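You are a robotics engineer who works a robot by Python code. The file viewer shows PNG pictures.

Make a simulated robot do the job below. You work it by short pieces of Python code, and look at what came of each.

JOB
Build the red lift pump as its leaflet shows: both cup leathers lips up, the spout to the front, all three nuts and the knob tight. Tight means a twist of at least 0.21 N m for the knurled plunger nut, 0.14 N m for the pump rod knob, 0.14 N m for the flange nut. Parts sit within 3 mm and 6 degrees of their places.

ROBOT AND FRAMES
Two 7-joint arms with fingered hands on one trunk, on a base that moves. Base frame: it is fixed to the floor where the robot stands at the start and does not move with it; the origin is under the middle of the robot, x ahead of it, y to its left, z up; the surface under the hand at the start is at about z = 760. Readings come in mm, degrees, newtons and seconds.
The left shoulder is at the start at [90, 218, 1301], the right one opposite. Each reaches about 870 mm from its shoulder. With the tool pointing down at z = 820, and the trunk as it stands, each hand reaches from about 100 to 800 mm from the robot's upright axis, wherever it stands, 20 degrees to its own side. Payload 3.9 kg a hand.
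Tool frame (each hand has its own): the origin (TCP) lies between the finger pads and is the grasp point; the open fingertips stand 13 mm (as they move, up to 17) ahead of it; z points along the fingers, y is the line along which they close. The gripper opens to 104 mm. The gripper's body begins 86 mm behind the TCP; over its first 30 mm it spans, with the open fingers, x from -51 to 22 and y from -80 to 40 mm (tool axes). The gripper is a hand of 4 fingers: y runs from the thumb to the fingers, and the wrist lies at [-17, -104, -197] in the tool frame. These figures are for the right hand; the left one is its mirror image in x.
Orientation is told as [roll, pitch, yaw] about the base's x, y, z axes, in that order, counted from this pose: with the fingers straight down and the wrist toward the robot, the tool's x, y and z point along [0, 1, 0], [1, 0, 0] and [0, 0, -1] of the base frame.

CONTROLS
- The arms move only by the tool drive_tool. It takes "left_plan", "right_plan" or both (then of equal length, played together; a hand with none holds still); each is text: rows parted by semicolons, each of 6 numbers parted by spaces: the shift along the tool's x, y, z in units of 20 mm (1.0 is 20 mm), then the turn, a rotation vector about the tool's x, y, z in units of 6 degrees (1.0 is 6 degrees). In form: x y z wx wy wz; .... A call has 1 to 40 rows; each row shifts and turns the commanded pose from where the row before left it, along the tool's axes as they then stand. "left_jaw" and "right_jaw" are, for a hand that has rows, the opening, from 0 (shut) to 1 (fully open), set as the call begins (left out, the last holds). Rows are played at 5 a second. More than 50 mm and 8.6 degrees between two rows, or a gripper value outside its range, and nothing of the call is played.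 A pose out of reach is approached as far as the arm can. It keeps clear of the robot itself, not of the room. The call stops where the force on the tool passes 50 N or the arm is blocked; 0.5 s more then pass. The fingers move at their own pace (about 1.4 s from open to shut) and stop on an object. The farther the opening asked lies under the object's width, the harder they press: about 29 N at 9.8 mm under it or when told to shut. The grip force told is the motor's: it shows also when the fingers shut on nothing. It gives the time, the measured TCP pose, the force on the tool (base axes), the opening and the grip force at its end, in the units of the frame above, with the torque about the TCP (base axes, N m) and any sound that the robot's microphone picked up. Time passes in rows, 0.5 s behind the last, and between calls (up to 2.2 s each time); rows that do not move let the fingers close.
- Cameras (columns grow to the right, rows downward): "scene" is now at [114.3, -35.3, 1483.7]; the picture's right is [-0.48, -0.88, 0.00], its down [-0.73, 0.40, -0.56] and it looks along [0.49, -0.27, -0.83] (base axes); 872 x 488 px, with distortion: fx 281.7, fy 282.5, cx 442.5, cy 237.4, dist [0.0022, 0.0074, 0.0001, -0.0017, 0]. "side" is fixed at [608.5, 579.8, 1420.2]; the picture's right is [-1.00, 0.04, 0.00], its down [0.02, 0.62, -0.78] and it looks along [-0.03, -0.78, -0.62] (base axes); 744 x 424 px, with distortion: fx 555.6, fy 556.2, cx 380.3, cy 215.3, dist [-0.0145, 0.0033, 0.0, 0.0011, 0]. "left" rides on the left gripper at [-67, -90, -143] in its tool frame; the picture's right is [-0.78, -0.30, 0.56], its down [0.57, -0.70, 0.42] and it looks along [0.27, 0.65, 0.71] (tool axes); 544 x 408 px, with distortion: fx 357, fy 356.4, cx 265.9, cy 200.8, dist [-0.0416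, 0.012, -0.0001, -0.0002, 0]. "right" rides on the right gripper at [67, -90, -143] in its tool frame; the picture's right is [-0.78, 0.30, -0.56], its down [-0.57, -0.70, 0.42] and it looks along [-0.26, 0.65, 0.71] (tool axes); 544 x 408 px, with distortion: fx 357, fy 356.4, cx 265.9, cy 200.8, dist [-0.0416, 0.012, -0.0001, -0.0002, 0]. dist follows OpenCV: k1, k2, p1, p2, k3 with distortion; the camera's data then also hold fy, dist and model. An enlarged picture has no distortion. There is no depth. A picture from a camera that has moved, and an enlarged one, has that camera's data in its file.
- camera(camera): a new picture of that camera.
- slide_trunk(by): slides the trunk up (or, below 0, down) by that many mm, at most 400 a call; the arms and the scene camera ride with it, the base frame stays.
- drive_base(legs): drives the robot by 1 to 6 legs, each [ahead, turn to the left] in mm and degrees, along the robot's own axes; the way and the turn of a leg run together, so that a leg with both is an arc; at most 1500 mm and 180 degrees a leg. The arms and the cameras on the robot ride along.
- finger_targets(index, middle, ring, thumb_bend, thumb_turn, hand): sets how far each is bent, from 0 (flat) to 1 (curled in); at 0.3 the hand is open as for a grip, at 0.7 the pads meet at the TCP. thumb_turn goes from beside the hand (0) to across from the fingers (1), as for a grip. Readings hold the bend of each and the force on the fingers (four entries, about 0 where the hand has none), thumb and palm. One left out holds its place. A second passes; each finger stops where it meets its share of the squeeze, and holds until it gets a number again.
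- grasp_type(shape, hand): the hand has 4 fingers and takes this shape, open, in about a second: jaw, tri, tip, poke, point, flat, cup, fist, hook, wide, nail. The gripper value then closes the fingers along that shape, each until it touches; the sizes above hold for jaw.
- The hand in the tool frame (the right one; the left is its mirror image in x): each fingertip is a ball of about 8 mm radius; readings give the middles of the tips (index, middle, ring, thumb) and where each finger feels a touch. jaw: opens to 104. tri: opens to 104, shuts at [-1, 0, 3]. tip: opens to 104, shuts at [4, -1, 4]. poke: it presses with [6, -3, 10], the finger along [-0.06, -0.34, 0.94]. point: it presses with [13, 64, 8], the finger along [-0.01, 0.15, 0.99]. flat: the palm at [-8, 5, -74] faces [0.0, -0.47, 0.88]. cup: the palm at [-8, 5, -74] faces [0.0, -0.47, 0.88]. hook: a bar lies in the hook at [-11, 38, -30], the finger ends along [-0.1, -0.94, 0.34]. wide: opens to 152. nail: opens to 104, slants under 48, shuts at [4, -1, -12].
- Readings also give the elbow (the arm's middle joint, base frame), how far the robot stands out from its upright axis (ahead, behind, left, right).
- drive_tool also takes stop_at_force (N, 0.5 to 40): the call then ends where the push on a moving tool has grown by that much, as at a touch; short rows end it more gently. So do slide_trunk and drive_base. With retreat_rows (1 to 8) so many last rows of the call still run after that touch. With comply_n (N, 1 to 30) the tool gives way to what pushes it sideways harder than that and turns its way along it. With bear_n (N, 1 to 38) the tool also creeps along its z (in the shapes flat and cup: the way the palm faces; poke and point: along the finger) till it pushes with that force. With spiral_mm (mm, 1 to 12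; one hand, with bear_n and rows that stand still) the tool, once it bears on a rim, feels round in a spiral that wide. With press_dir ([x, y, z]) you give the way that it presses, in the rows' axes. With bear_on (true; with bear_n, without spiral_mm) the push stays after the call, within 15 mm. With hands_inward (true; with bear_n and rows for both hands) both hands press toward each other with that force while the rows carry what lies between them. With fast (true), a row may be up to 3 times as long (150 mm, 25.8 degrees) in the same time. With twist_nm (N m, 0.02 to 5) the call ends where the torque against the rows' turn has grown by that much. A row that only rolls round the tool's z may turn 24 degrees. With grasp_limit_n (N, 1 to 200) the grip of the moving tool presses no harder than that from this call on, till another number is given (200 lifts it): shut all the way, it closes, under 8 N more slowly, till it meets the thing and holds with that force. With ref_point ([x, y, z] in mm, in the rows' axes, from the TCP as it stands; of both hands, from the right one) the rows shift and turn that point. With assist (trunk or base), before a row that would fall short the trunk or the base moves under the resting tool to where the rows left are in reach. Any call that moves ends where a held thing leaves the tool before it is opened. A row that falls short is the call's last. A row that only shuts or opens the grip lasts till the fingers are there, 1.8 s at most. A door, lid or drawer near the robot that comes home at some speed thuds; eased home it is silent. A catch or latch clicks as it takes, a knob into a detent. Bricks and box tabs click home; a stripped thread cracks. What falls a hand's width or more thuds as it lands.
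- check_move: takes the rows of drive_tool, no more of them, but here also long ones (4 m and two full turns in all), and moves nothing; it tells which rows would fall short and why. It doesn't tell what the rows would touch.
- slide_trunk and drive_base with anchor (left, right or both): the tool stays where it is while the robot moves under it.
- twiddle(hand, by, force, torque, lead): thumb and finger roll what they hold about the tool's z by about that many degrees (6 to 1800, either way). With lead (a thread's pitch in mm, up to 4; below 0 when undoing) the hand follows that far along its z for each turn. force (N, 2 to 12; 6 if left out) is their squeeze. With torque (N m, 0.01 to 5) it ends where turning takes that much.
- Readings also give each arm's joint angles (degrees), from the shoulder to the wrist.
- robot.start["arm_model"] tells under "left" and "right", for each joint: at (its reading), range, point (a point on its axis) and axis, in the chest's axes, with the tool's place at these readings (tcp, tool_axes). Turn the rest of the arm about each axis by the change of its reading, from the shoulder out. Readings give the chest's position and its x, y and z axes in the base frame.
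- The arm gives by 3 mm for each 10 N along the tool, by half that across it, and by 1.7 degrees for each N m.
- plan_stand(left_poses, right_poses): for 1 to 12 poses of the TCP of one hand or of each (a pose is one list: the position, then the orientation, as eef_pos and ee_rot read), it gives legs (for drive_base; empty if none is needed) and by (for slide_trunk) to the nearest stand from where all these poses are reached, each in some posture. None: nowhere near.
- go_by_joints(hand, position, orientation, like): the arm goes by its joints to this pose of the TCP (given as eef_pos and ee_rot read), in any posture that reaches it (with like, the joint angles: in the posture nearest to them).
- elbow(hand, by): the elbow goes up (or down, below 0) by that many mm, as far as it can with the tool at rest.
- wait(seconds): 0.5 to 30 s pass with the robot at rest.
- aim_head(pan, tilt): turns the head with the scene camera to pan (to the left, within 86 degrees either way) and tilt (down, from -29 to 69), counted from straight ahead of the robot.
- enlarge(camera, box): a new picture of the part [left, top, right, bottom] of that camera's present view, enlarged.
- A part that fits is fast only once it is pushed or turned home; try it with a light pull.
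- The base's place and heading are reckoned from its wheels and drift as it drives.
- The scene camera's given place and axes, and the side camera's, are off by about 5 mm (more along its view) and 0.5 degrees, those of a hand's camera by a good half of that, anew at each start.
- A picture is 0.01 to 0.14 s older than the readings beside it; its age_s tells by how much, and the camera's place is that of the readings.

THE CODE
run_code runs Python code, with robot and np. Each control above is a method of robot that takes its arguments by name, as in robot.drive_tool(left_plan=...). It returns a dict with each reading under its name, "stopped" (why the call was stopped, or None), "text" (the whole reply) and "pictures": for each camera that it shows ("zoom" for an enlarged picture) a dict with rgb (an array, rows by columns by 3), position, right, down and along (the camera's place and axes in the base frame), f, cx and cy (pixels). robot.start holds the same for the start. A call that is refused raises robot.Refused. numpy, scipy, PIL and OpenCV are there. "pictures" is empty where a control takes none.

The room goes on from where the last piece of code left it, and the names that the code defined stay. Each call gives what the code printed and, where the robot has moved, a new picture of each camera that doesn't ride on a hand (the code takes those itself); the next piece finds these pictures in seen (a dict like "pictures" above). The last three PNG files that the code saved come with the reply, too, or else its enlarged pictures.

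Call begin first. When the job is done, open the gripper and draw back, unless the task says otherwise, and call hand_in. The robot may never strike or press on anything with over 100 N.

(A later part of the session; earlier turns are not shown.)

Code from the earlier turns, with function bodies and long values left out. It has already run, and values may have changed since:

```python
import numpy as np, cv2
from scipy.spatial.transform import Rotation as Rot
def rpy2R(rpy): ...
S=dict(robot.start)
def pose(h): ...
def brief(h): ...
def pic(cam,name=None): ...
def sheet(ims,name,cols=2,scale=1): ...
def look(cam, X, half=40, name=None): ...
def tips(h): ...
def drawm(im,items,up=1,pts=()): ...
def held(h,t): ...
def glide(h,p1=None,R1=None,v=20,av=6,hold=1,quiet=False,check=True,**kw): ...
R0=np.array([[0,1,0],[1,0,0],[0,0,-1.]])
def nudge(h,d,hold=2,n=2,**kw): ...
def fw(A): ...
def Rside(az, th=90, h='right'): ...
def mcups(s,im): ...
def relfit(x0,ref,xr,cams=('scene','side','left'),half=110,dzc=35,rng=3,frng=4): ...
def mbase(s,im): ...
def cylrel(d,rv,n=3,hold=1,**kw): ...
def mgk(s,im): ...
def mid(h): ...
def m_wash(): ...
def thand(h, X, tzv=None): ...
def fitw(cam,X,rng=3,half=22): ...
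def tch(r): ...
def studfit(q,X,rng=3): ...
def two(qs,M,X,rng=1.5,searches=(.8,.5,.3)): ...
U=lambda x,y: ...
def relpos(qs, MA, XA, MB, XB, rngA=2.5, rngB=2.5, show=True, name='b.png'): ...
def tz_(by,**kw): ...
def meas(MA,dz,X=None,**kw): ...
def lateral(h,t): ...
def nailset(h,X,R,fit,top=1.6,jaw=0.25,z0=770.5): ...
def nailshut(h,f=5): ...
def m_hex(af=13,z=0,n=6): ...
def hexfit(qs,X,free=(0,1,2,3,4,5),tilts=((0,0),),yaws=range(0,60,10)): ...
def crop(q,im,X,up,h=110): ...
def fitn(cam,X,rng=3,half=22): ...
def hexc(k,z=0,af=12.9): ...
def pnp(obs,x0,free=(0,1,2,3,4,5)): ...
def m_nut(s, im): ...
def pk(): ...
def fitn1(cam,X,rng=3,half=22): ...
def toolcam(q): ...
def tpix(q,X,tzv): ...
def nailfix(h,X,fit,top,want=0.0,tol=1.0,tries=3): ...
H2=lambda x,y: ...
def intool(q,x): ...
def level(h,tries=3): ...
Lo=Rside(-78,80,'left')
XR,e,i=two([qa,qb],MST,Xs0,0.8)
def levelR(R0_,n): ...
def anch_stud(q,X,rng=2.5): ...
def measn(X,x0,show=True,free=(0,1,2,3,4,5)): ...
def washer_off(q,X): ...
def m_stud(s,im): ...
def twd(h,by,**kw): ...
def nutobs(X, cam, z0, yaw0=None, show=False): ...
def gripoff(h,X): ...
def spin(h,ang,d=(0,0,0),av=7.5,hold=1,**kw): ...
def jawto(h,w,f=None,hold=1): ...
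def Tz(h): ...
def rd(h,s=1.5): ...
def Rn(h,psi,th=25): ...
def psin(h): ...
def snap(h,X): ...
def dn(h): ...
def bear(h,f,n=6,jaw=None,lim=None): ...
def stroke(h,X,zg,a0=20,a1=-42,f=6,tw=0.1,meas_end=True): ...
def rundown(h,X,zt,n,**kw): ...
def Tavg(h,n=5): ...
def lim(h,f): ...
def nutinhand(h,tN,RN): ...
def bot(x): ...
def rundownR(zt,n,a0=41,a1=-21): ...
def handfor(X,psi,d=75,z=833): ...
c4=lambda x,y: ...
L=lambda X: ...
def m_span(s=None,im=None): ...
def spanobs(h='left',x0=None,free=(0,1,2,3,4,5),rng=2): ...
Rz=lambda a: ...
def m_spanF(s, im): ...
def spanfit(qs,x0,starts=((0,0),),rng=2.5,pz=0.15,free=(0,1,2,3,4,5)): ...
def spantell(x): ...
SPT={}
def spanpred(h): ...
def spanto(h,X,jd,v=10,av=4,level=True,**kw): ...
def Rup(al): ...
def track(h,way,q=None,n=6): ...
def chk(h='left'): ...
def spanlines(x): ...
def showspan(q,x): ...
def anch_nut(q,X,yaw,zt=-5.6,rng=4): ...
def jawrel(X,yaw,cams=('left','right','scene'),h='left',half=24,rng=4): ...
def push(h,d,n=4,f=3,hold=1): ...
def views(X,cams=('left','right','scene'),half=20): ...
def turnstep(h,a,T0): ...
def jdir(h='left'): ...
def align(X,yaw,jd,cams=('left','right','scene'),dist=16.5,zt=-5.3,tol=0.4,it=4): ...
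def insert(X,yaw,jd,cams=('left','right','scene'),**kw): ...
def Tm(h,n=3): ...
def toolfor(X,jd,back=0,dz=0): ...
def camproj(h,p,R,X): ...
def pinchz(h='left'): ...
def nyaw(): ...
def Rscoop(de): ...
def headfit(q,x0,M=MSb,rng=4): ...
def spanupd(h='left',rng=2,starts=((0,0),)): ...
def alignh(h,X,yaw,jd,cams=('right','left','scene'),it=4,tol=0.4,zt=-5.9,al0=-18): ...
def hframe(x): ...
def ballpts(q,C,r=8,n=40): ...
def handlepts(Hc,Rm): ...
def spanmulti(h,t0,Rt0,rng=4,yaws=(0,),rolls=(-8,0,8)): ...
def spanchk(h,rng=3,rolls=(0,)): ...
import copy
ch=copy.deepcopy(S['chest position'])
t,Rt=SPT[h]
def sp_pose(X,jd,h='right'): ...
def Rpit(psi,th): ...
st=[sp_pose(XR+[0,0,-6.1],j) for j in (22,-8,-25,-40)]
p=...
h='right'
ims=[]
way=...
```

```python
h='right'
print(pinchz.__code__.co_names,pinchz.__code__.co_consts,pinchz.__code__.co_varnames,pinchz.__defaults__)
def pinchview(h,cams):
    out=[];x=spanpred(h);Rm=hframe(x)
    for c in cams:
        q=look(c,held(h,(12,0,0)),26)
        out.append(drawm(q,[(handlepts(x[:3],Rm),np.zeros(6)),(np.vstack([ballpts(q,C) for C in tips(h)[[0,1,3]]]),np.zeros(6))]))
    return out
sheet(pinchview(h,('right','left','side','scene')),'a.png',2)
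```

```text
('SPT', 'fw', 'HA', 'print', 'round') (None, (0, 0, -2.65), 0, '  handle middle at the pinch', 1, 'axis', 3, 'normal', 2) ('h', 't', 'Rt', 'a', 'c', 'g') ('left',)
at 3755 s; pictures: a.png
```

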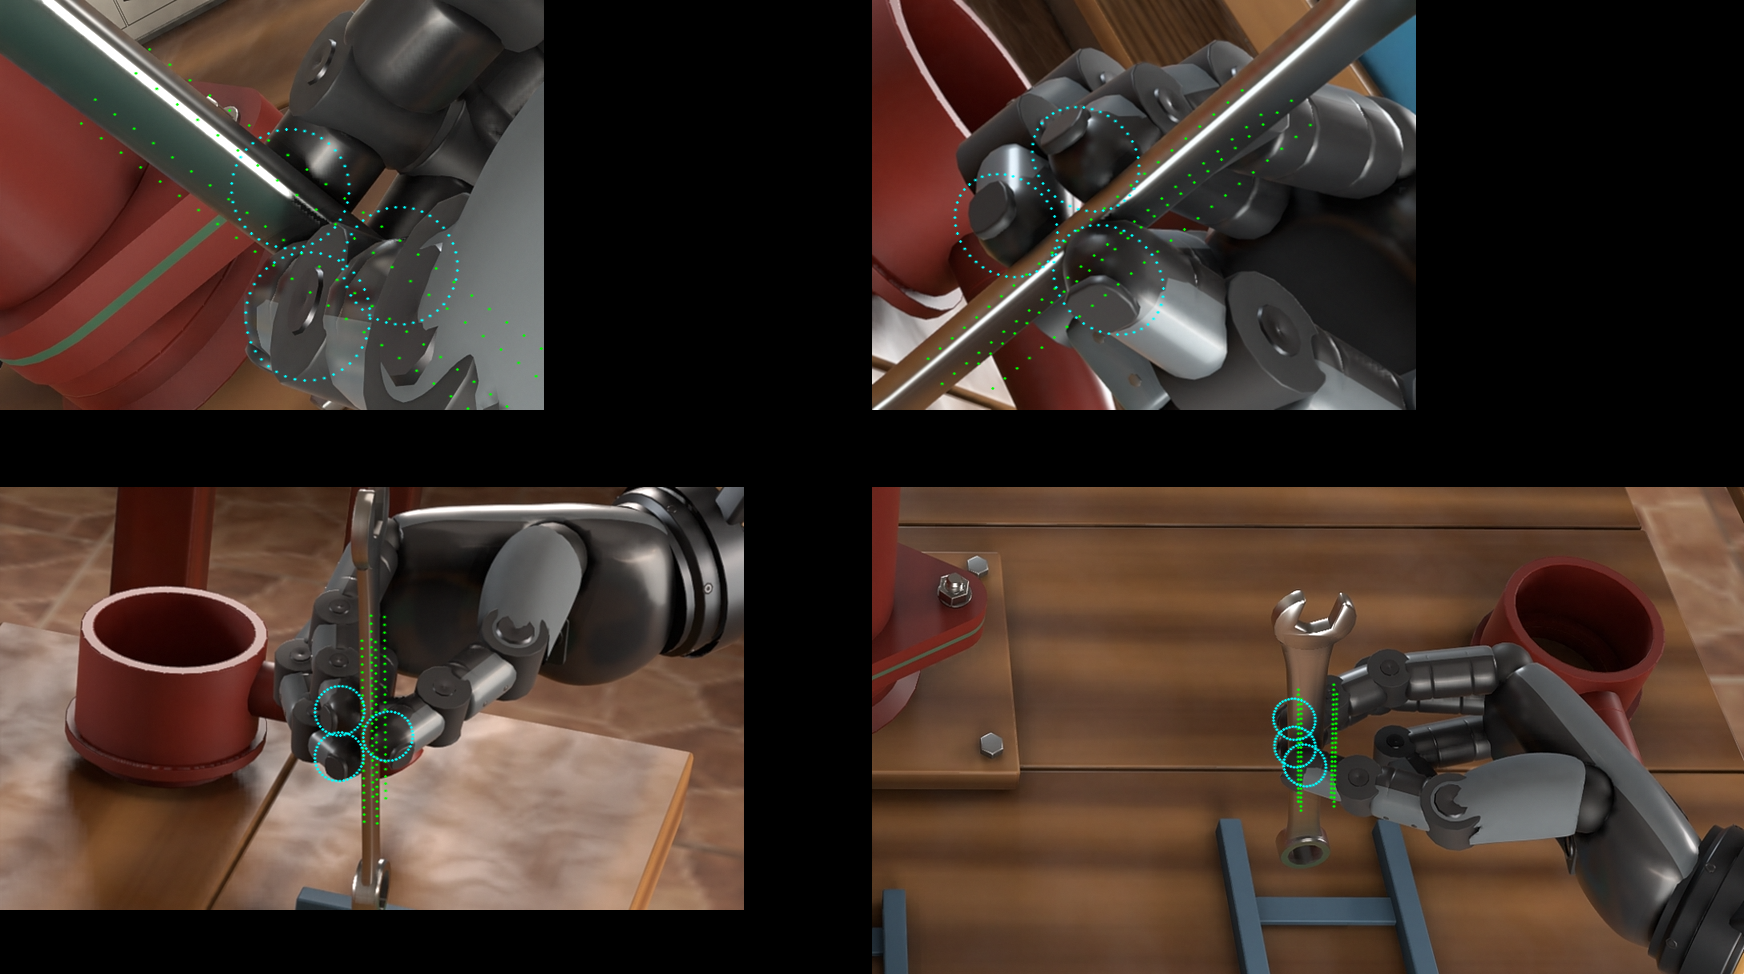

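```python
h='right';ims=[]
glide(h,*way[2],v=14,av=5);ims.append(spanchk(h));print(S['right_joint angles'])
glide('left',[470,55,945],Lo)
p,R=pose(h);glide(h,[490,-130,850],v=8)
r=tz_(-90,anchor='right');brief(h);brief('left');print(S['chest position'],S['right_joint angles']);ims.append(spanchk(h))
sheet(ims+[pic('right')['rgb'],pic('left')['rgb']],'a.png',2)
```

```text
right p [ 490.7 -175.6  869.8] rpy [ 29.   80.8 -52.5] F [-0.3  0.1 -0.9] T [0. 0. 0.] w 0.7 gf 11.8 ff [6.3, 3.9, 0.0, 0.0, 9.7, 0.1] stop: None
[99] head in tool [83.   2.9 -4.2] 99 0.06
   handle dir [ 1.    0.07 -0.04] normal [ 0.06 -0.99 -0.14] handle middle at pinch [ 0.1 -0.2 -0.6]
    [6.3, 3.9, 0.0, 0.0, 9.7, 0.1] ['right_touch: [[7.9, 4.1, 3.0], [-11.2, 1.5, 2.6], -, [-0.1, -1.3, 3.3]]'] w 0.7
[45.8, 71.7, -72.6, 95.9, 130.2, -49.1, 84.1]
left p [469.6  54.1 944.2] rpy [-79.9  -0.2  12. ] F [-0.4  0.2  0.3] T [ 0.01 -0.03 -0.03] w 30.7 gf 0.1 ff [0.0, 0.0, 0.0, 0.0, 0.0, 0.0] stop: None
right p [ 488.4 -130.4  850.3] rpy [ 29.2  80.7 -52.3] F [-1.2 -0.1 -1.4] T [0.03 0.01 0.02] w 3.1 gf 11.8 ff [6.6, 4.2, 0.1, 0.0, 10.2, 0.0] stop: None
right p [ 489.4 -130.8  850.8] rpy [ 30.7  81.  -50.9] F [-0.9  0.9 -0.6] T [-0.02  0.    0.02] w 1.8 gf 11.8 ff [6.7, 4.1, 0.0, 0.0, 10.2, 0.0] stop: None
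left p [470.8  54.6 854.5] rpy [-80.   -0.3  12. ] F [ 0.4 -0.4  0.3] T [-0.01 -0.02  0.02] w 30.7 gf 0.1 ff [0.0, 0.0, 0.0, 0.0, 0.0, 0.0] stop: None
[-0.1, -0.5, 1163.6] [54.1, 77.3, -74.3, 108.9, 129.0, -46.2, 96.4]
[108] head in tool [82.9  1.6 -3.4] 108 0.04
   handle dir [ 1.    0.05 -0.04] normal [ 0.04 -0.99 -0.12] handle middle at pinch [ 0.   0.4 -0. ]
    [6.7, 4.1, 0.0, 0.0, 10.2, 0.0] ['right_touch: [[8.0, 2.9, 3.2], [-11.5, 2.1, 1.3], -, [0.0, -2.3, 3.5]]'] w 1.8
at 3766 s; pictures: scene, side, a.png
```

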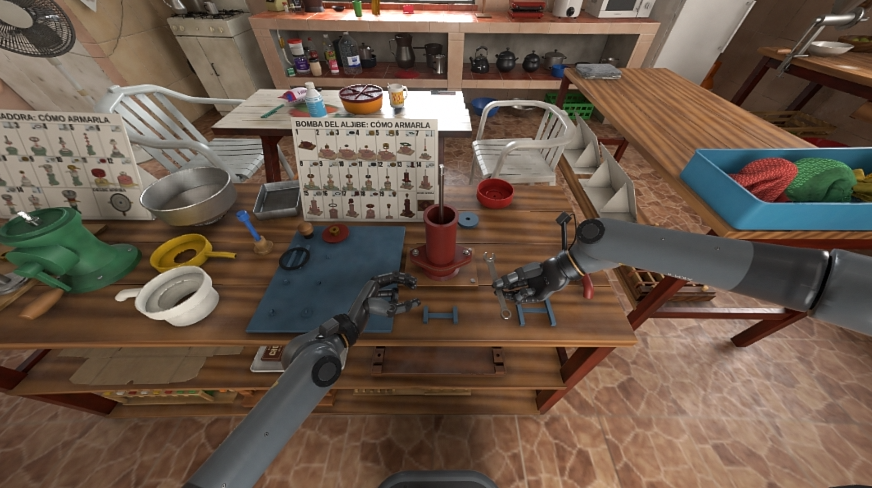

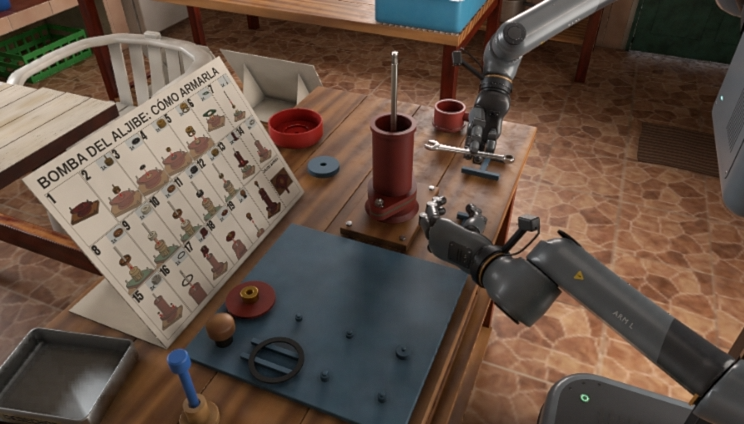

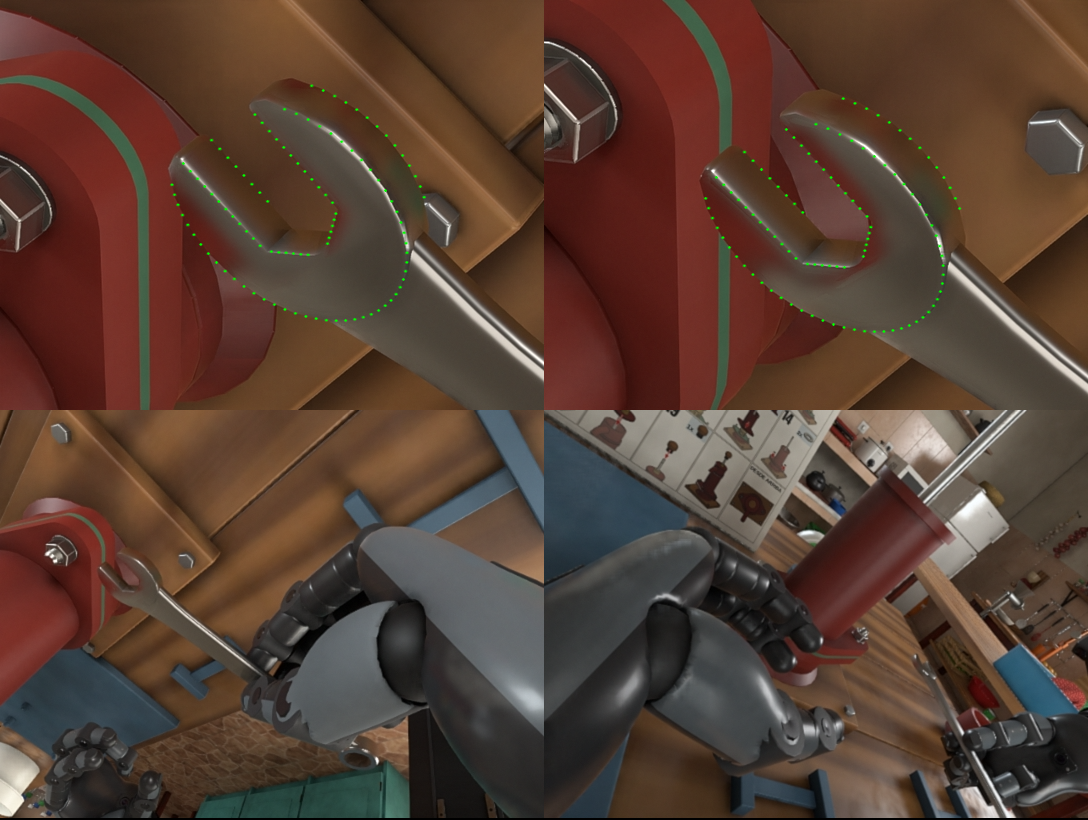

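```python
h='right';ims=[]
glide('left',[480,55,865],Rz(8)@(Lo if np.ndim(Lo)==2 else rpy2R(Lo)))
spanto(h,XR-30*fw(-8)+[0,-4,2],-8,v=8,av=2);ims.append(spanchk(h))
spanto(h,XR-26*fw(-8)+[0,-2,-3],-8,v=5,av=2);ims.append(spanchk(h))
d,im2=jawrel(XR,22,cams=('right','left','scene'),h=h,half=30,rng=6)
print(d@fw(-8),d@fw(82))
sheet(ims+im2+[pic('left')['rgb']],'a.png',3)
```

```text
left p [478.3  56.4 863.6] rpy [-79.9   0.   19.9] F [-0.3  0.5  0.9] T [-0.01 -0.    0.01] w 30.7 gf 0.1 ff [0.1, 0.0, 0.0, 0.0, 0.0, 0.0] stop: None
  at [574.6 -67.  840.9] F [ 0.2 -0.4  0.1] [56.0, 69.4, -76.2, 107.1, 124.6, -44.3, 103.3] 
[109] head in tool [82.9  1.4 -3.9] 109 0.05
   handle dir [ 1.    0.05 -0.04] normal [ 0.04 -0.99 -0.12] handle middle at pinch [ 0.1  0.  -0.1]
    [6.7, 4.1, 0.0, 0.0, 10.1, 0.1] ['right_touch: [[8.2, 2.8, 3.4], [-11.4, 2.1, 1.4], -, [-0.5, -1.8, 3.6]]'] w 1.8
  at [580.4 -69.4 836.8] F [0.2 0.5 0.1] [55.3, 67.8, -75.5, 104.4, 125.6, -45.6, 101.2] 
[108] head in tool [83.  2. -7.] 108 0.04
   handle dir [ 1.    0.06 -0.07] normal [ 0.05 -0.99 -0.13] handle middle at pinch [ 0.2 -0.1 -1.2]
    [7.0, 3.2, 0.0, 0.0, 9.6, 0.1] ['right_touch: [[8.5, 2.7, 3.2], [-11.2, 2.5, 3.2], -, [0.9, -0.7, 3.7]]'] w 1.8
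    right (array([ 0.4, -2.7,  0. ]), 101, 0.09) [-25.4  -0.8  -5.4] 96 0.06
    left (array([ 3.7, -2.8,  0. ]), 98, 0.08) [-29.6   0.9  -2.9] 70 0.15
    scene (array([-2.5,  0.6,  0. ]), 59, 0.15) [-27.1  -2.   -2.9] 60 0.15
  jaw - stud top [-25.68  -2.21  -4.61] [0.43, 0.43, 0.01]
-25.12314306660085 -5.762761030816687
at 3770 s; pictures: scene, side, a.png
```

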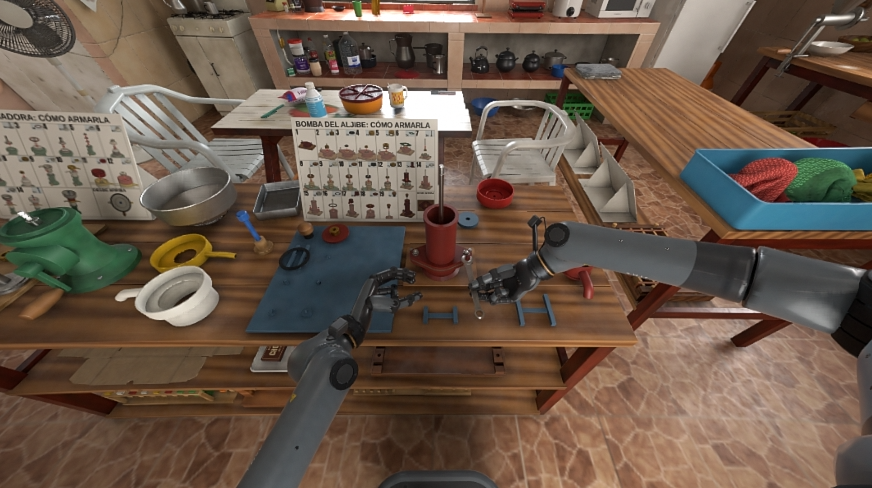

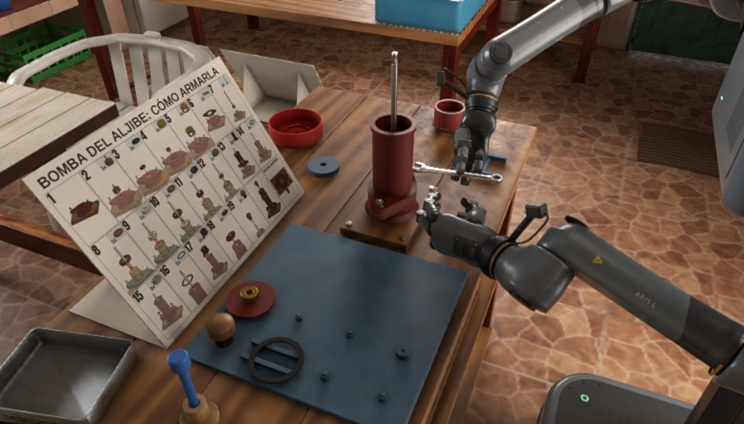

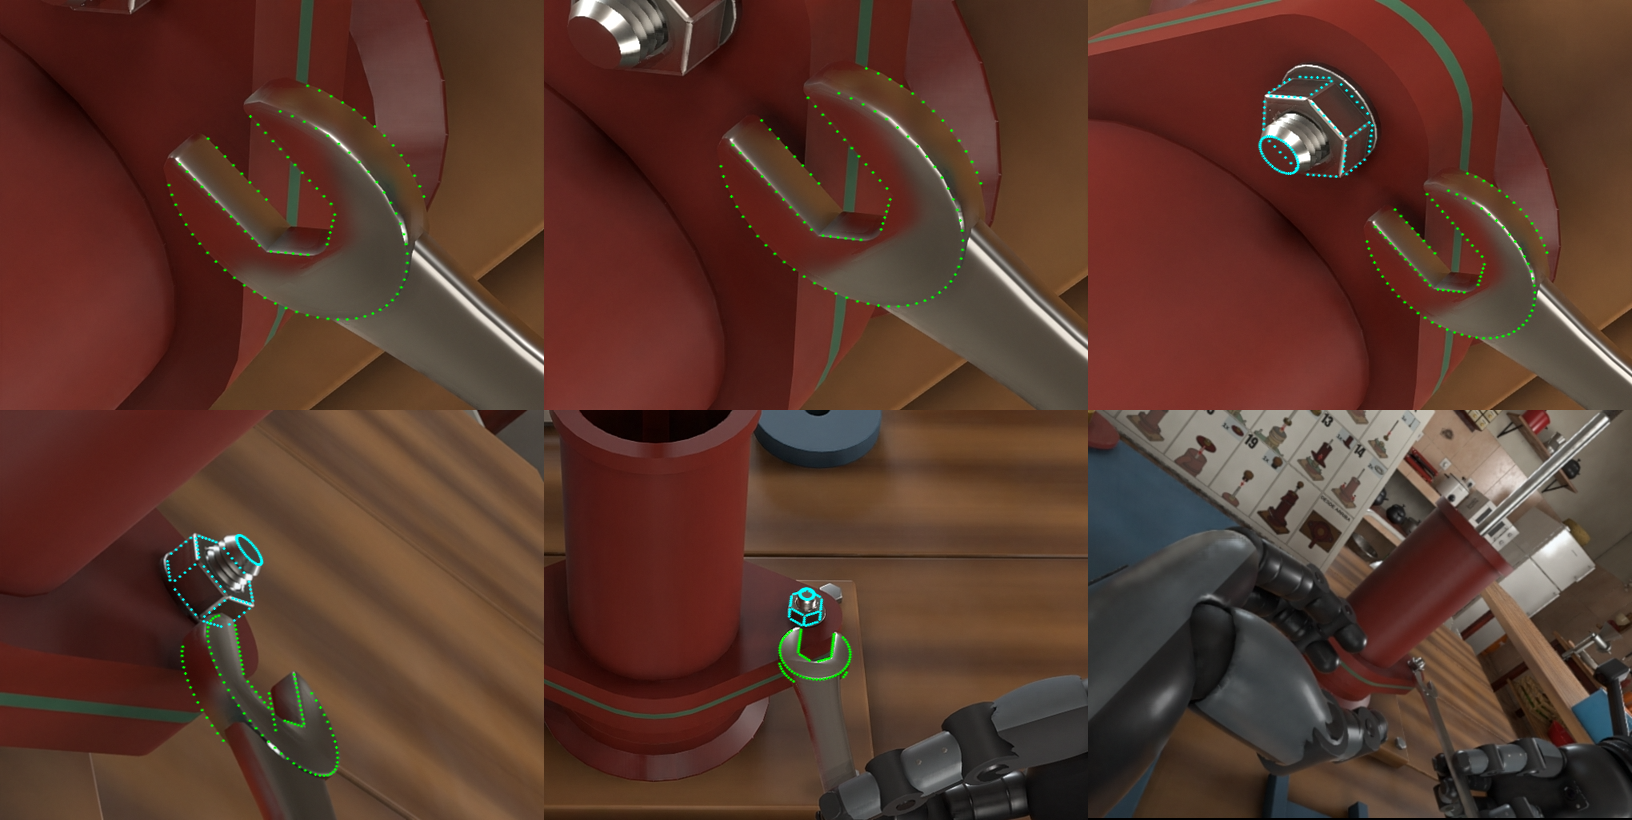

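```python
def holding(h): return S[h+'_finger forces'][4]>3
def alignh(h,X,yaw,jd,cams=('right','left','scene'),it=4,tol=0.4,zt=-6.0,al0=-19):
    for k in range(it):
        d,ims=jawrel(X,yaw,cams,h=h,half=24,rng=6)
        al=d@fw(jd);la=d@fw(jd+90);dz=zt-d[2]
        print('  along',al.round(2),'side',la.round(2),'dz',dz.round(2),'jd',jdir(h).round(1))
        if (abs(la)<tol and abs(dz)<tol and al>al0-2.5) or k==it-1: break
        c=(al0-al)*fw(jd)*(k==0)+(0.8 if k else 1)*(-la*fw(jd+90)+[0,0,dz])
        if k==0: spanto(h,held(h,SPT[h][0])+c,jd,v=3,av=1.5,hold=2,quiet=True)
        else: nudge(h,c,hold=2,n=3)
        if not holding(h): raise RuntimeError('spanner not held')
        spanchk(h)
    return al,la,dz,ims
al,la,dz,ims=alignh('right',XR,22,-8)
sheet(ims+pinchview('right',('scene','side')),'a.png',2)
```

```text
right (array([ 0.4, -2.7,  0. ]), 98, 0.09) [-25.4  -0.8  -5.4] 98 0.05
    left (array([ 3.7, -2.8,  0. ]), 102, 0.08) [-29.5   0.9  -2.9] 71 0.15
    scene (array([-2.5,  0.6,  0. ]), 60, 0.16) [-27.1  -2.   -2.9] 59 0.12
  jaw - stud top [-25.64  -2.2   -4.63] [0.43, 0.41, 0.02]
  along -25.08 side -5.75 dz -1.37 jd -9.1
[111] head in tool [83.   1.9 -4.4] 111 0.04
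   handle dir [ 1.    0.05 -0.04] normal [ 0.05 -0.99 -0.12] handle middle at pinch [ 0.1  0.2 -0.7]
    [7.0, 4.1, 0.0, 0.1, 10.2, 0.0] ['right_touch: [[7.9, 2.9, 2.7], [-11.4, 1.6, 3.6], -, [0.6, -0.9, 2.8]]'] w 2.0
    right (array([ 0.3, -3.1,  0. ]), 107, 0.09) [-18.4   7.4  -6.3] 103 0.05
    left (array([ 3.6, -3. ,  0. ]), 94, 0.07) [-22.1   7.6  -2.8] 68 0.11
    scene (array([-2.5,  0.5,  0. ]), 58, 0.15) [-20.    5.   -2.8] 62 0.15
  jaw - stud top [-18.55   4.85  -4.43] [0.32, 0.27, 0.05]
  along -19.05 side 2.22 dz -1.57 jd -6.9
[110] head in tool [83.   1.9 -4.4] 110 0.04
   handle dir [ 1.    0.05 -0.04] normal [ 0.05 -0.99 -0.12] handle middle at pinch [ 0.1  0.2 -0.7]
    [6.9, 4.1, 0.0, 0.0, 10.3, 0.0] ['right_touch: [[7.8, 3.6, 3.7], [-10.9, 1.8, 3.3], -, [0.9, -1.0, 2.5]]'] w 2.0
    right (array([ 0.8, -1.3,  0. ]), 96, 0.08) [-18.6   4.7  -6.8] 102 0.04
    left (array([ 3.6, -2.8,  0. ]), 93, 0.08) [-20.9   5.4  -5.2] 70 0.09
    scene (array([-2.5,  0.6,  0. ]), 56, 0.15) [-19.4   3.7  -5.2] 58 0.13
  jaw - stud top [-18.68   3.65  -6.11] [0.24, 0.25, 0.07]
  along -19.0 side 1.01 dz 0.11 jd -6.8
[108] head in tool [83.   2.6 -3.4] 108 0.04
   handle dir [ 1.    0.05 -0.04] normal [ 0.05 -0.99 -0.13] handle middle at pinch [0.  1.  0.1]
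    [6.9, 4.0, 0.2, 0.1, 10.3, 0.1] ['right_touch: [[8.5, 3.1, 2.9], [-9.8, 2.2, 2.9], -, [0.0, -0.6, 3.3]]'] w 2.0
    right (array([-0.,  0.,  0.]), 100, 0.08) [-19.2   3.6  -7.2] 100 0.05
    left (array([ 3.7, -2.8,  0. ]), 99, 0.07) [-20.2   2.9  -6.1] 75 0.08
    scene (array([-2.4,  0.5,  0. ]), 58, 0.15) [-19.3   2.1  -6.1] 66 0.1
  jaw - stud top [-19.26   2.21  -6.29] [0.19, 0.23, 0.13]
  along -19.38 side -0.49 dz 0.29 jd -6.6
at 3774 s; pictures: scene, side, a.png
```

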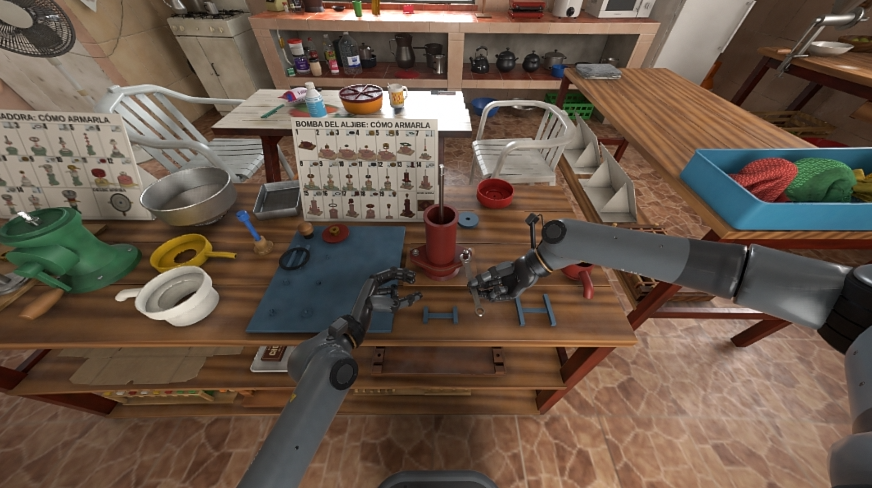

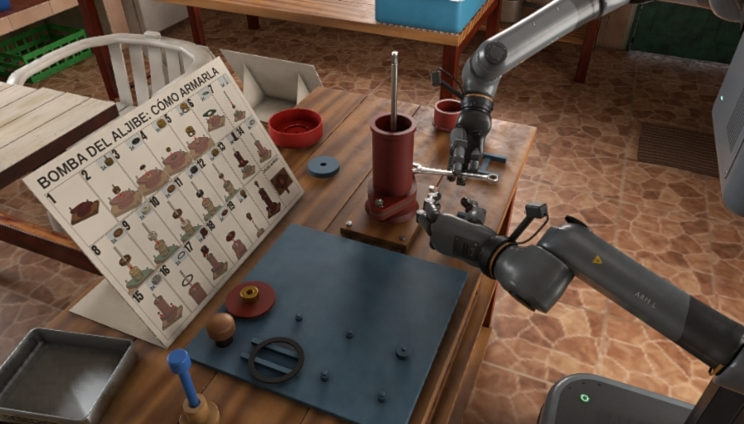

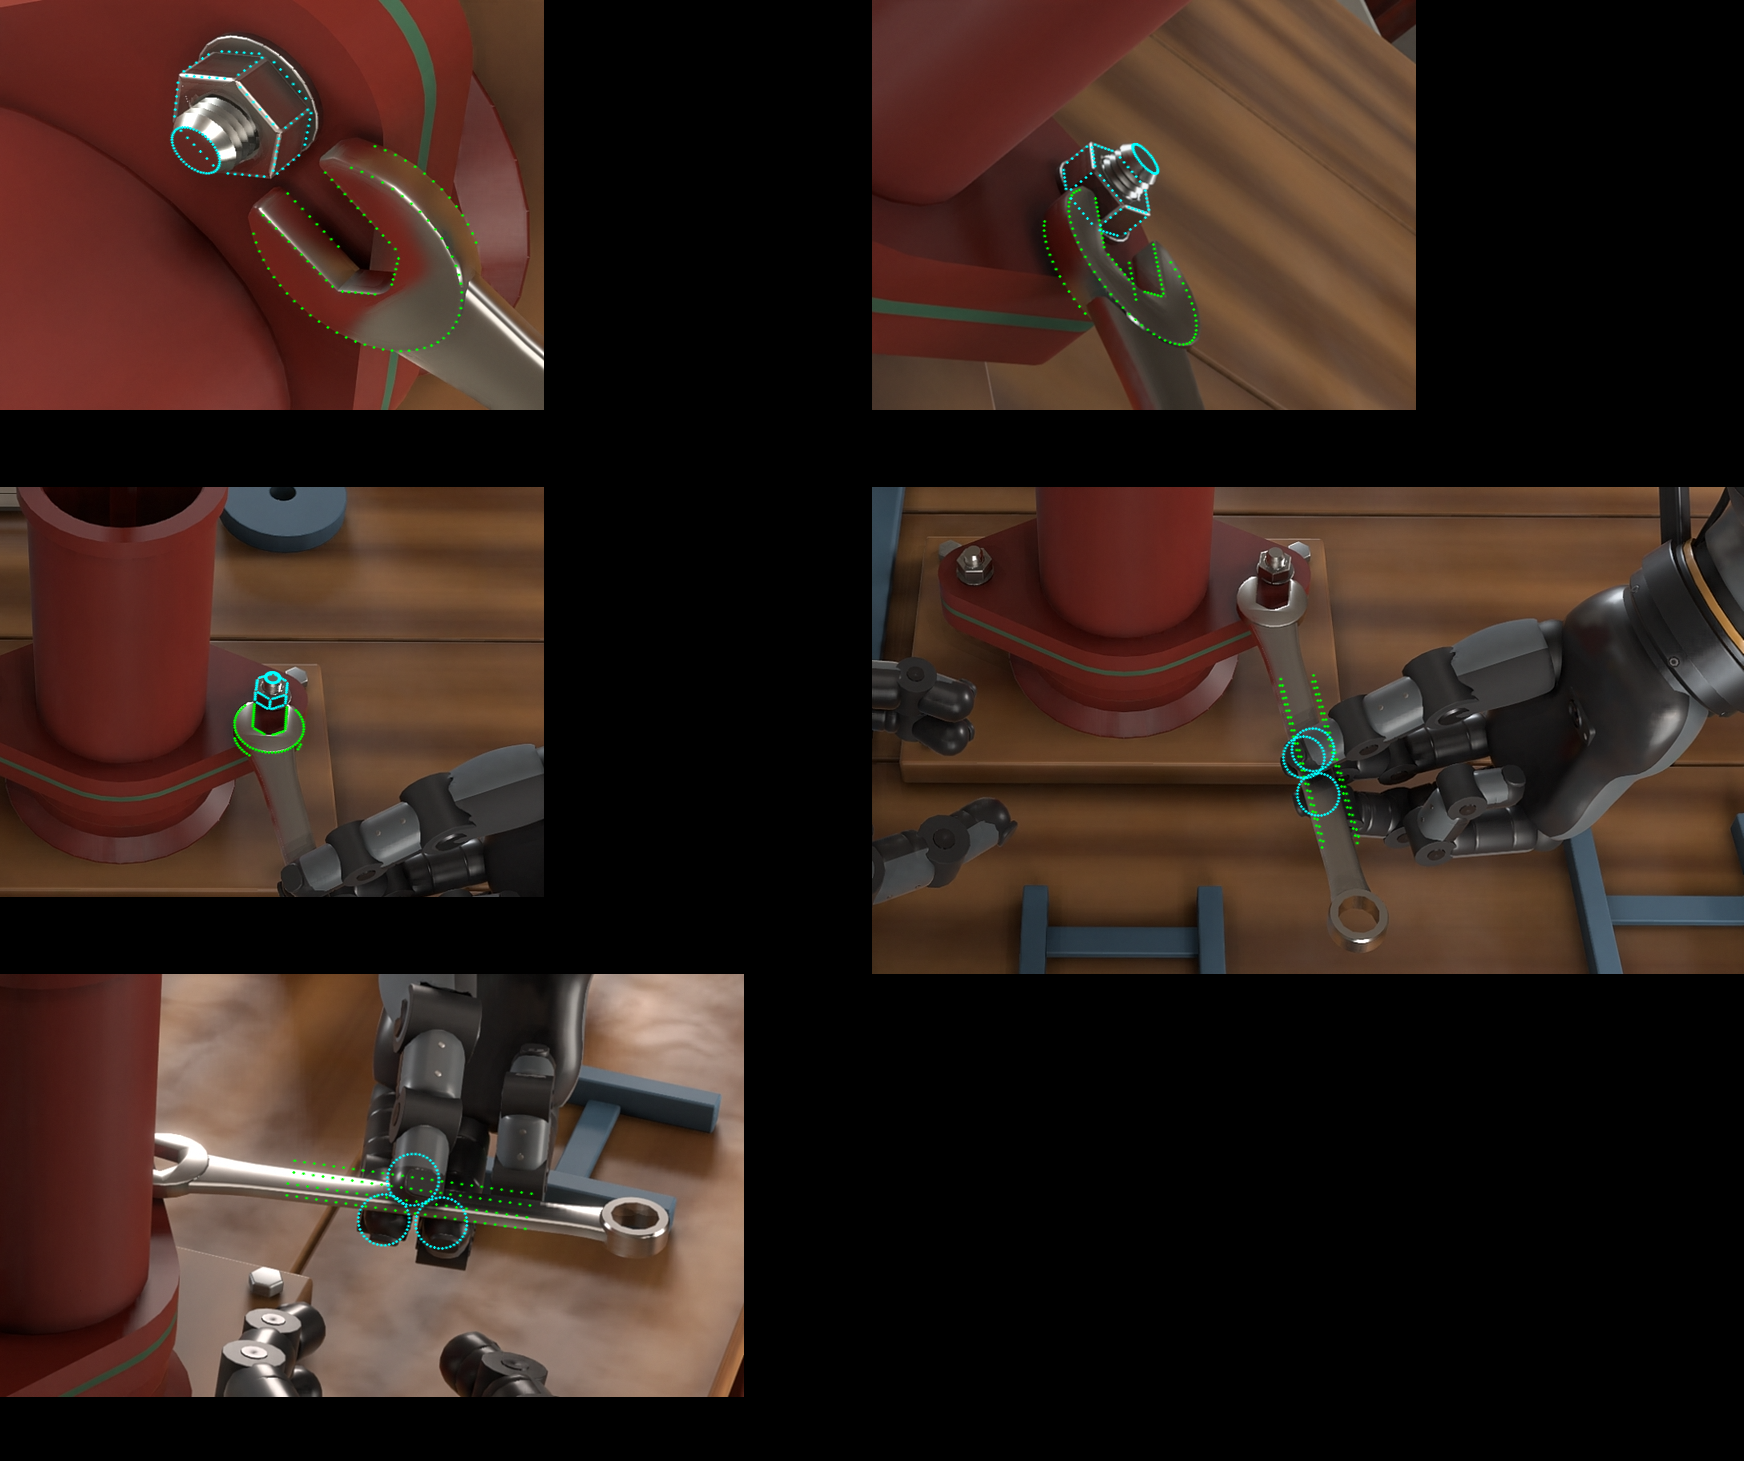

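```python
h='right';jd=-8
r=push(h,(-al-0.6)*fw(jd)+0.3*fw(jd+90)+[0,0,0.2],n=9,f=2.5)
im=spanchk(h)
d,ims=jawrel(XR,22,('right','left','scene'),h=h,half=20,rng=6);print(d@fw(jd),d@fw(jd+90))
sheet(ims+[im],'a.png',2)
```

```text
right p [511.  -78.2 828.6] rpy [ 21.6  82.3 -57.5] F [-1.  -0.2 -0.9] T [ 0.05 -0.02  0.  ] w 2.0 gf 12.1 ff [6.9, 4.1, 0.0, 0.1, 10.2, 0.1] stop: stopped in row 5 (right hand): the force on the tool changed by as much as was asked; the commanded pose now lies on the row's line, as far along as the tool got
[109] head in tool [82.8  1.5 -4.4] 109 0.05
   handle dir [ 1.    0.05 -0.03] normal [ 0.04 -0.99 -0.12] handle middle at pinch [ 0.   0.  -1.7]
    [6.9, 4.1, 0.0, 0.1, 10.2, 0.1] ['right_touch: [[8.4, 3.0, 2.4], [-11.1, 3.1, 3.0], -, [0.0, -1.0, 2.7]]'] w 2.0
    right (array([ 2.2, -3.4,  0. ]), 107, 0.08) [-14.2   3.5  -8.7] 101 0.05
    left (array([ 3.8, -2.9,  0. ]), 93, 0.07) [-14.2   1.   -7.7] 61 0.14
    scene (array([-2.6,  0.7,  0. ]), 59, 0.15) [-14.    1.2  -7.7] 56 0.14
  jaw - stud top [-14.33   1.36  -7.28] [0.36, 0.32, 0.13]
-14.380820100615967 -0.6507262488016115
at 3776 s; pictures: scene, side, a.png
```

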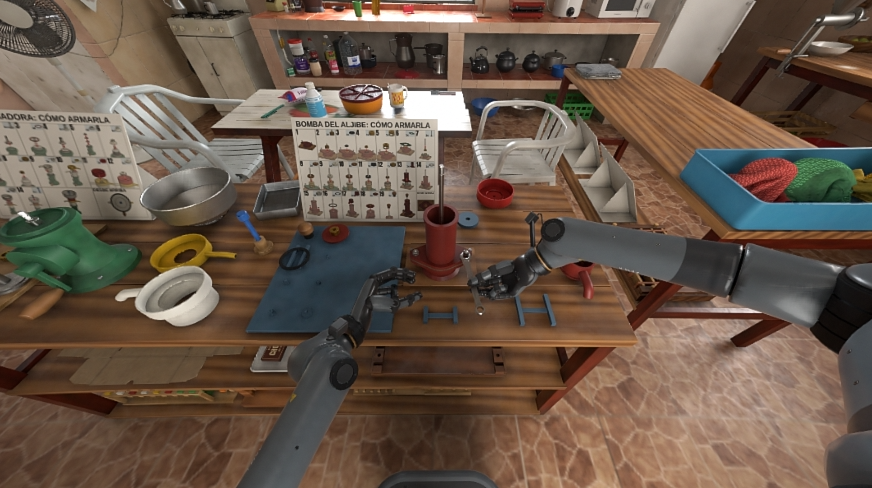

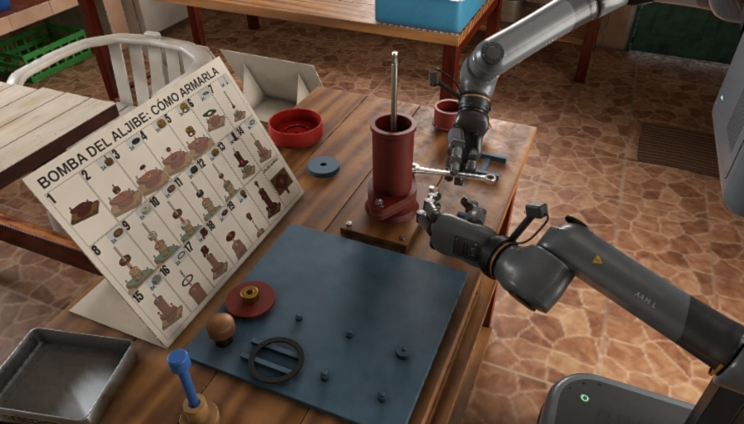

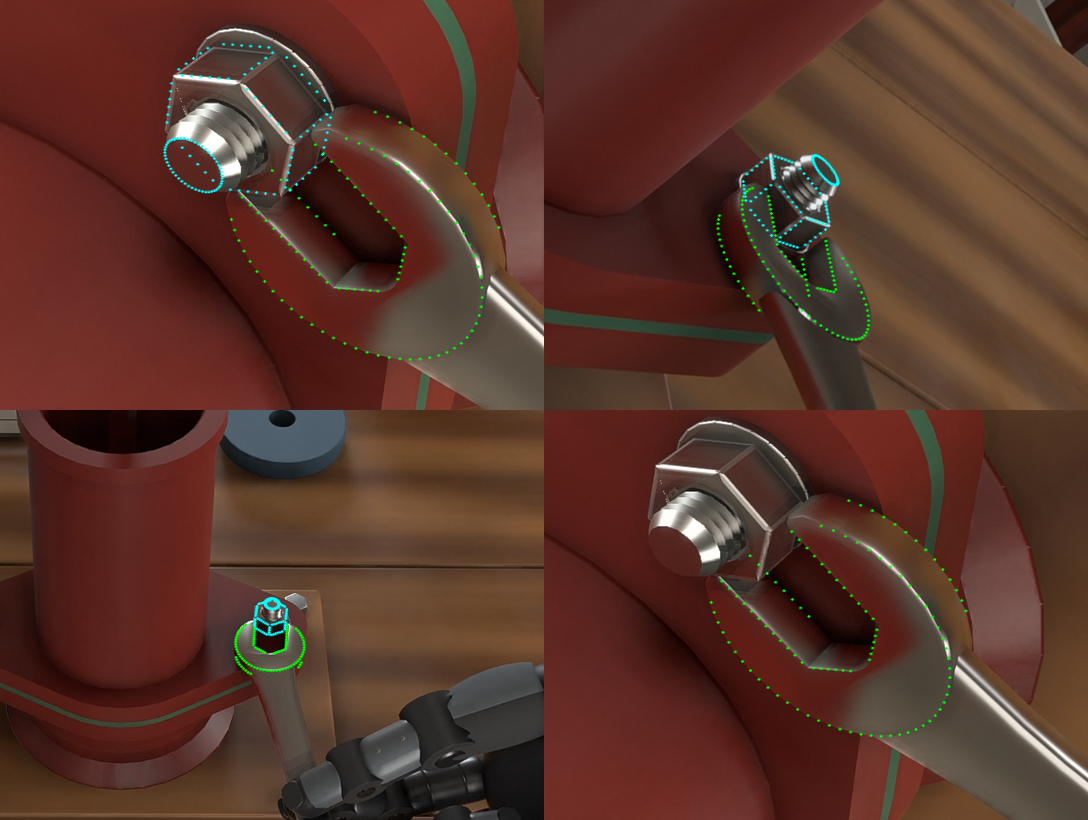

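```python
h='right';jd=-8
nudge(h,-1.2*fw(jd)+0.5*fw(jd+90)+[0,0,1.2],n=2)
d,ims=jawrel(XR,22,('right','left','scene'),h=h,half=20,rng=6);al,la=d@fw(jd),d@fw(jd+90);print(al,la,d[2])
if abs(la)<0.8 and -6.6<d[2]<-4.8:
    r=push(h,(-al-0.6)*fw(jd)-0.7*la*fw(jd+90),n=9,f=2.5)
    im=spanchk(h)
    d,ims=jawrel(XR,22,('right','left','scene'),h=h,half=20,rng=6);print(d@fw(jd),d@fw(jd+90))
sheet(ims,'a.png',3)
```

```text
right (array([ 0.5, -1.9,  0. ]), 96, 0.07) [-13.9  -0.1  -5.3] 69 0.16
    left (array([ 3.5, -2.7,  0. ]), 95, 0.07) [-19.2   6.   -4.2] 82 0.1
    scene (array([-2.5,  0.7,  0. ]), 60, 0.11) [-16.2   1.7  -4.2] 64 0.14
  jaw - stud top [-14.02   1.45  -6.81] [0.08, 0.08, 0.06]
-14.084907645647894 -0.5192690638276027 -6.808696410068251
at 3777 s; pictures: scene, side, a.png
```

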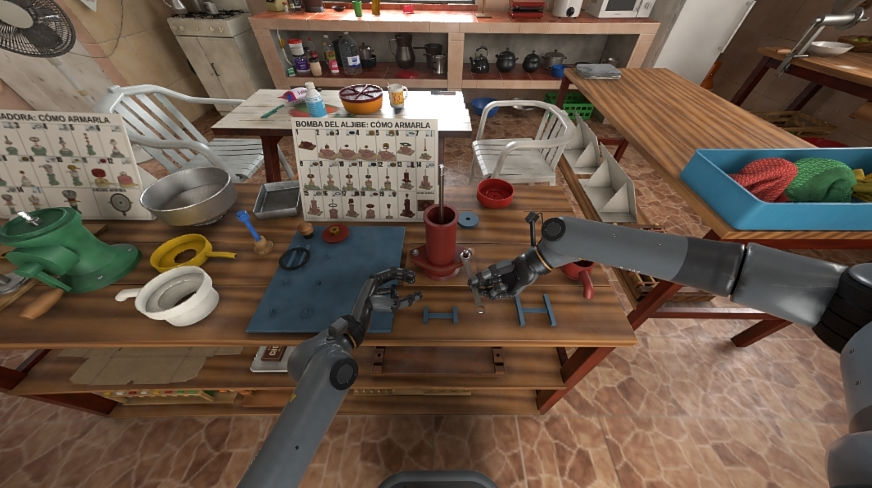

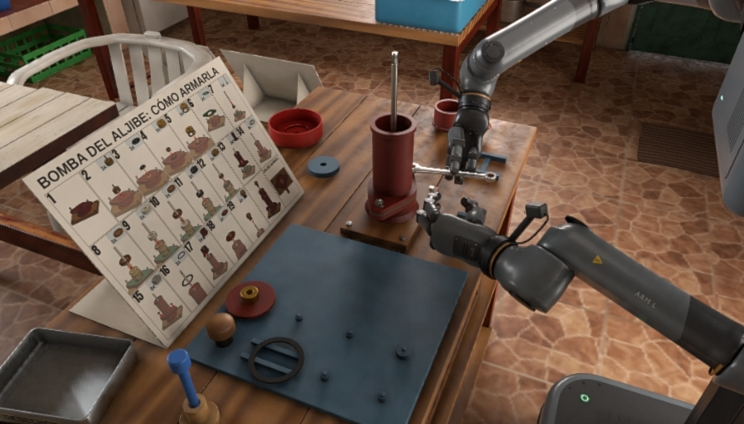

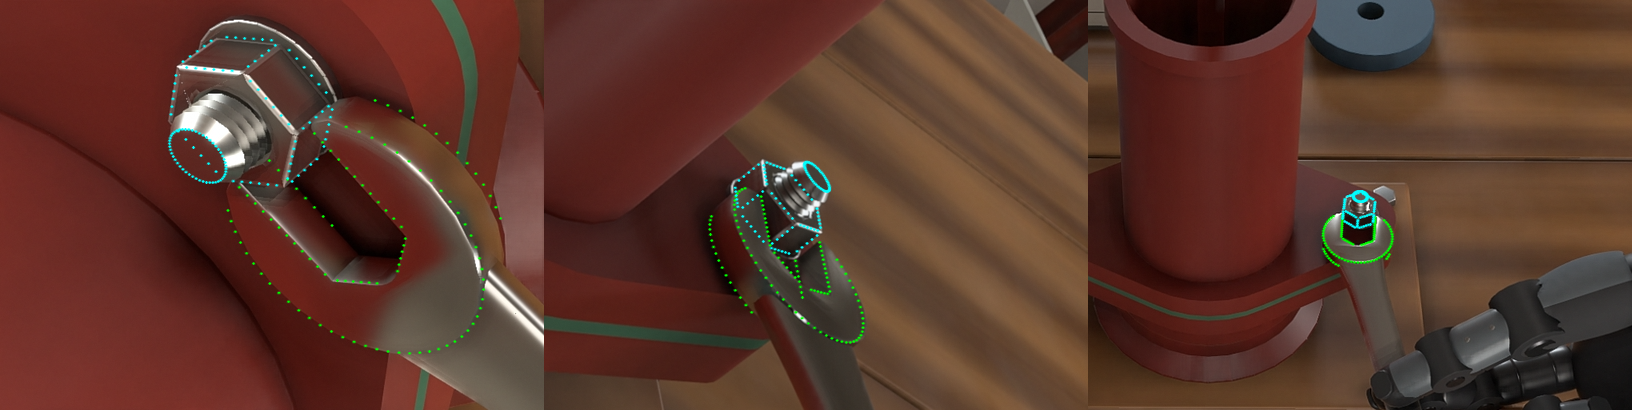

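```python
h='right';jd=-8
nudge(h,-3*fw(jd),n=2);spanchk(h)
al,la,dz,ims=alignh(h,XR,22,jd,it=4,tol=0.35,zt=-5.7,al0=-16.5)
sheet(ims,'a.png',3)
```

```text
[110] head in tool [82.9  1.6 -4.5] 110 0.04
   handle dir [ 1.    0.05 -0.04] normal [ 0.04 -0.99 -0.12] handle middle at pinch [ 0.   0.2 -0.9]
    [6.8, 4.0, 0.0, 0.0, 10.3, 0.0] ['right_touch: [[8.1, 2.7, 2.8], [-10.5, 3.3, 2.4], -, [0.0, -1.1, 3.3]]'] w 2.1
    right (array([ 1.6, -2.4,  0. ]), 98, 0.08) [-17.5   3.1  -5.8] 101 0.05
    left (array([ 3.7, -2.9,  0. ]), 91, 0.09) [-19.7   4.4  -4.8] 71 0.09
    scene (array([-2.5,  0.5,  0. ]), 58, 0.14) [-18.2   2.7  -4.8] 67 0.12
  jaw - stud top [-17.56   2.67  -5.7 ] [0.18, 0.22, 0.08]
  along -17.76 side 0.2 dz -0.0 jd -6.6
at 3777 s; pictures: scene, side, a.png
```

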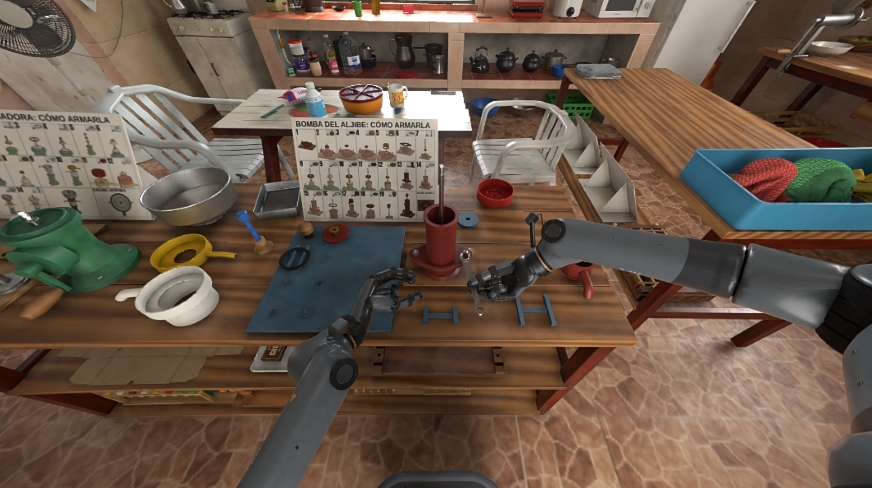

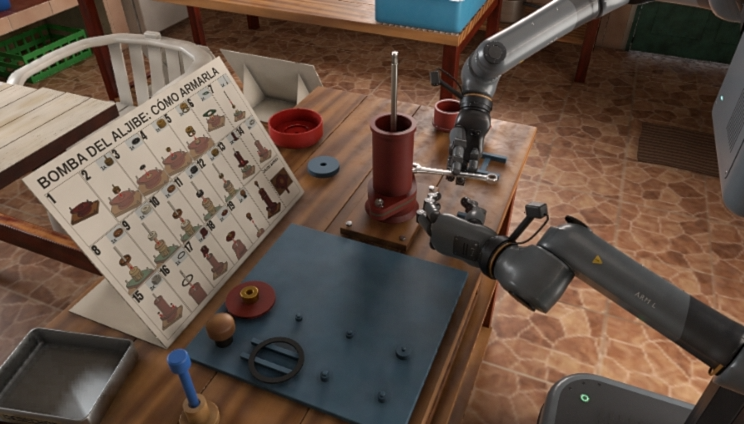

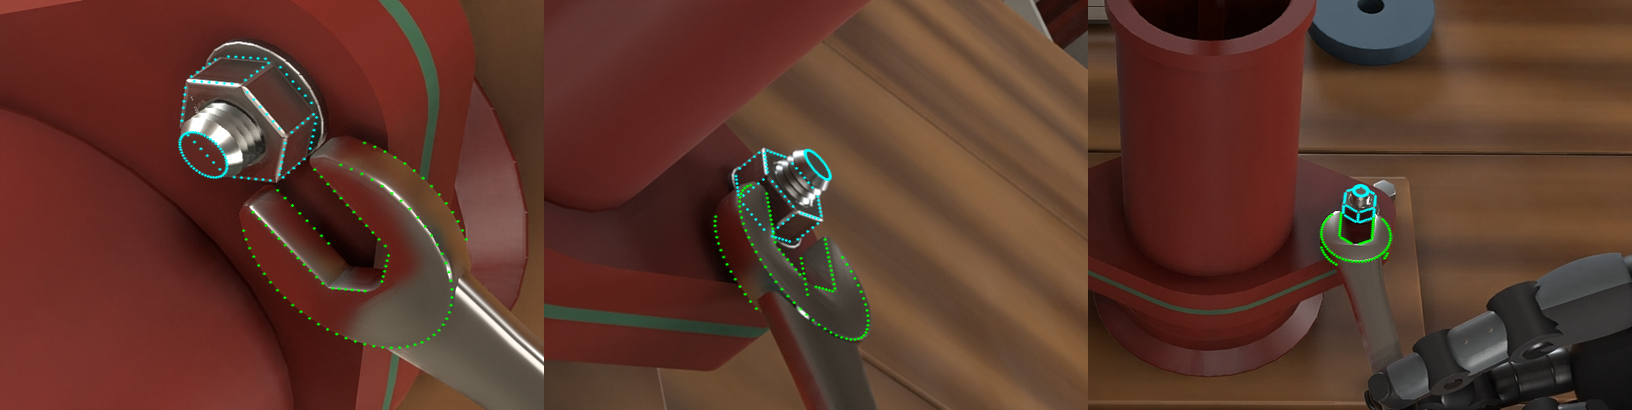

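```python
h='right';jd=-8
nudge(h,2.5*fw(jd)+0.2*fw(jd+90)+[0,0,0.8],n=2)
d,ims=jawrel(XR,22,('right','left','scene'),h=h,half=20,rng=6);al,la=d@fw(jd),d@fw(jd+90);print(al,la,d[2])
if abs(la)<0.7 and -6.6<d[2]<-4.8:
    r=push(h,(-al-0.6)*fw(jd)-0.7*la*fw(jd+90),n=9,f=2.5)
    im=spanchk(h)
    d,ims=jawrel(XR,22,('right','left','scene'),h=h,half=20,rng=6);print(d@fw(jd),d@fw(jd+90))
sheet(ims,'a.png',3)
```

```text
right (array([ 0.6, -0.9,  0. ]), 93, 0.07) [-14.6   1.9  -4.3] 101 0.05
    left (array([ 3.6, -2.8,  0. ]), 94, 0.06) [-16.5   3.9  -3.9] 74 0.11
    scene (array([-2.5,  0.7,  0. ]), 55, 0.15) [-15.2   1.9  -3.9] 66 0.11
  jaw - stud top [-14.58   2.09  -4.66] [0.19, 0.22, 0.23]
-14.726729703893815 0.036461537269692326 -4.661296140864238
at 3778 s; pictures: scene, side, a.png
```

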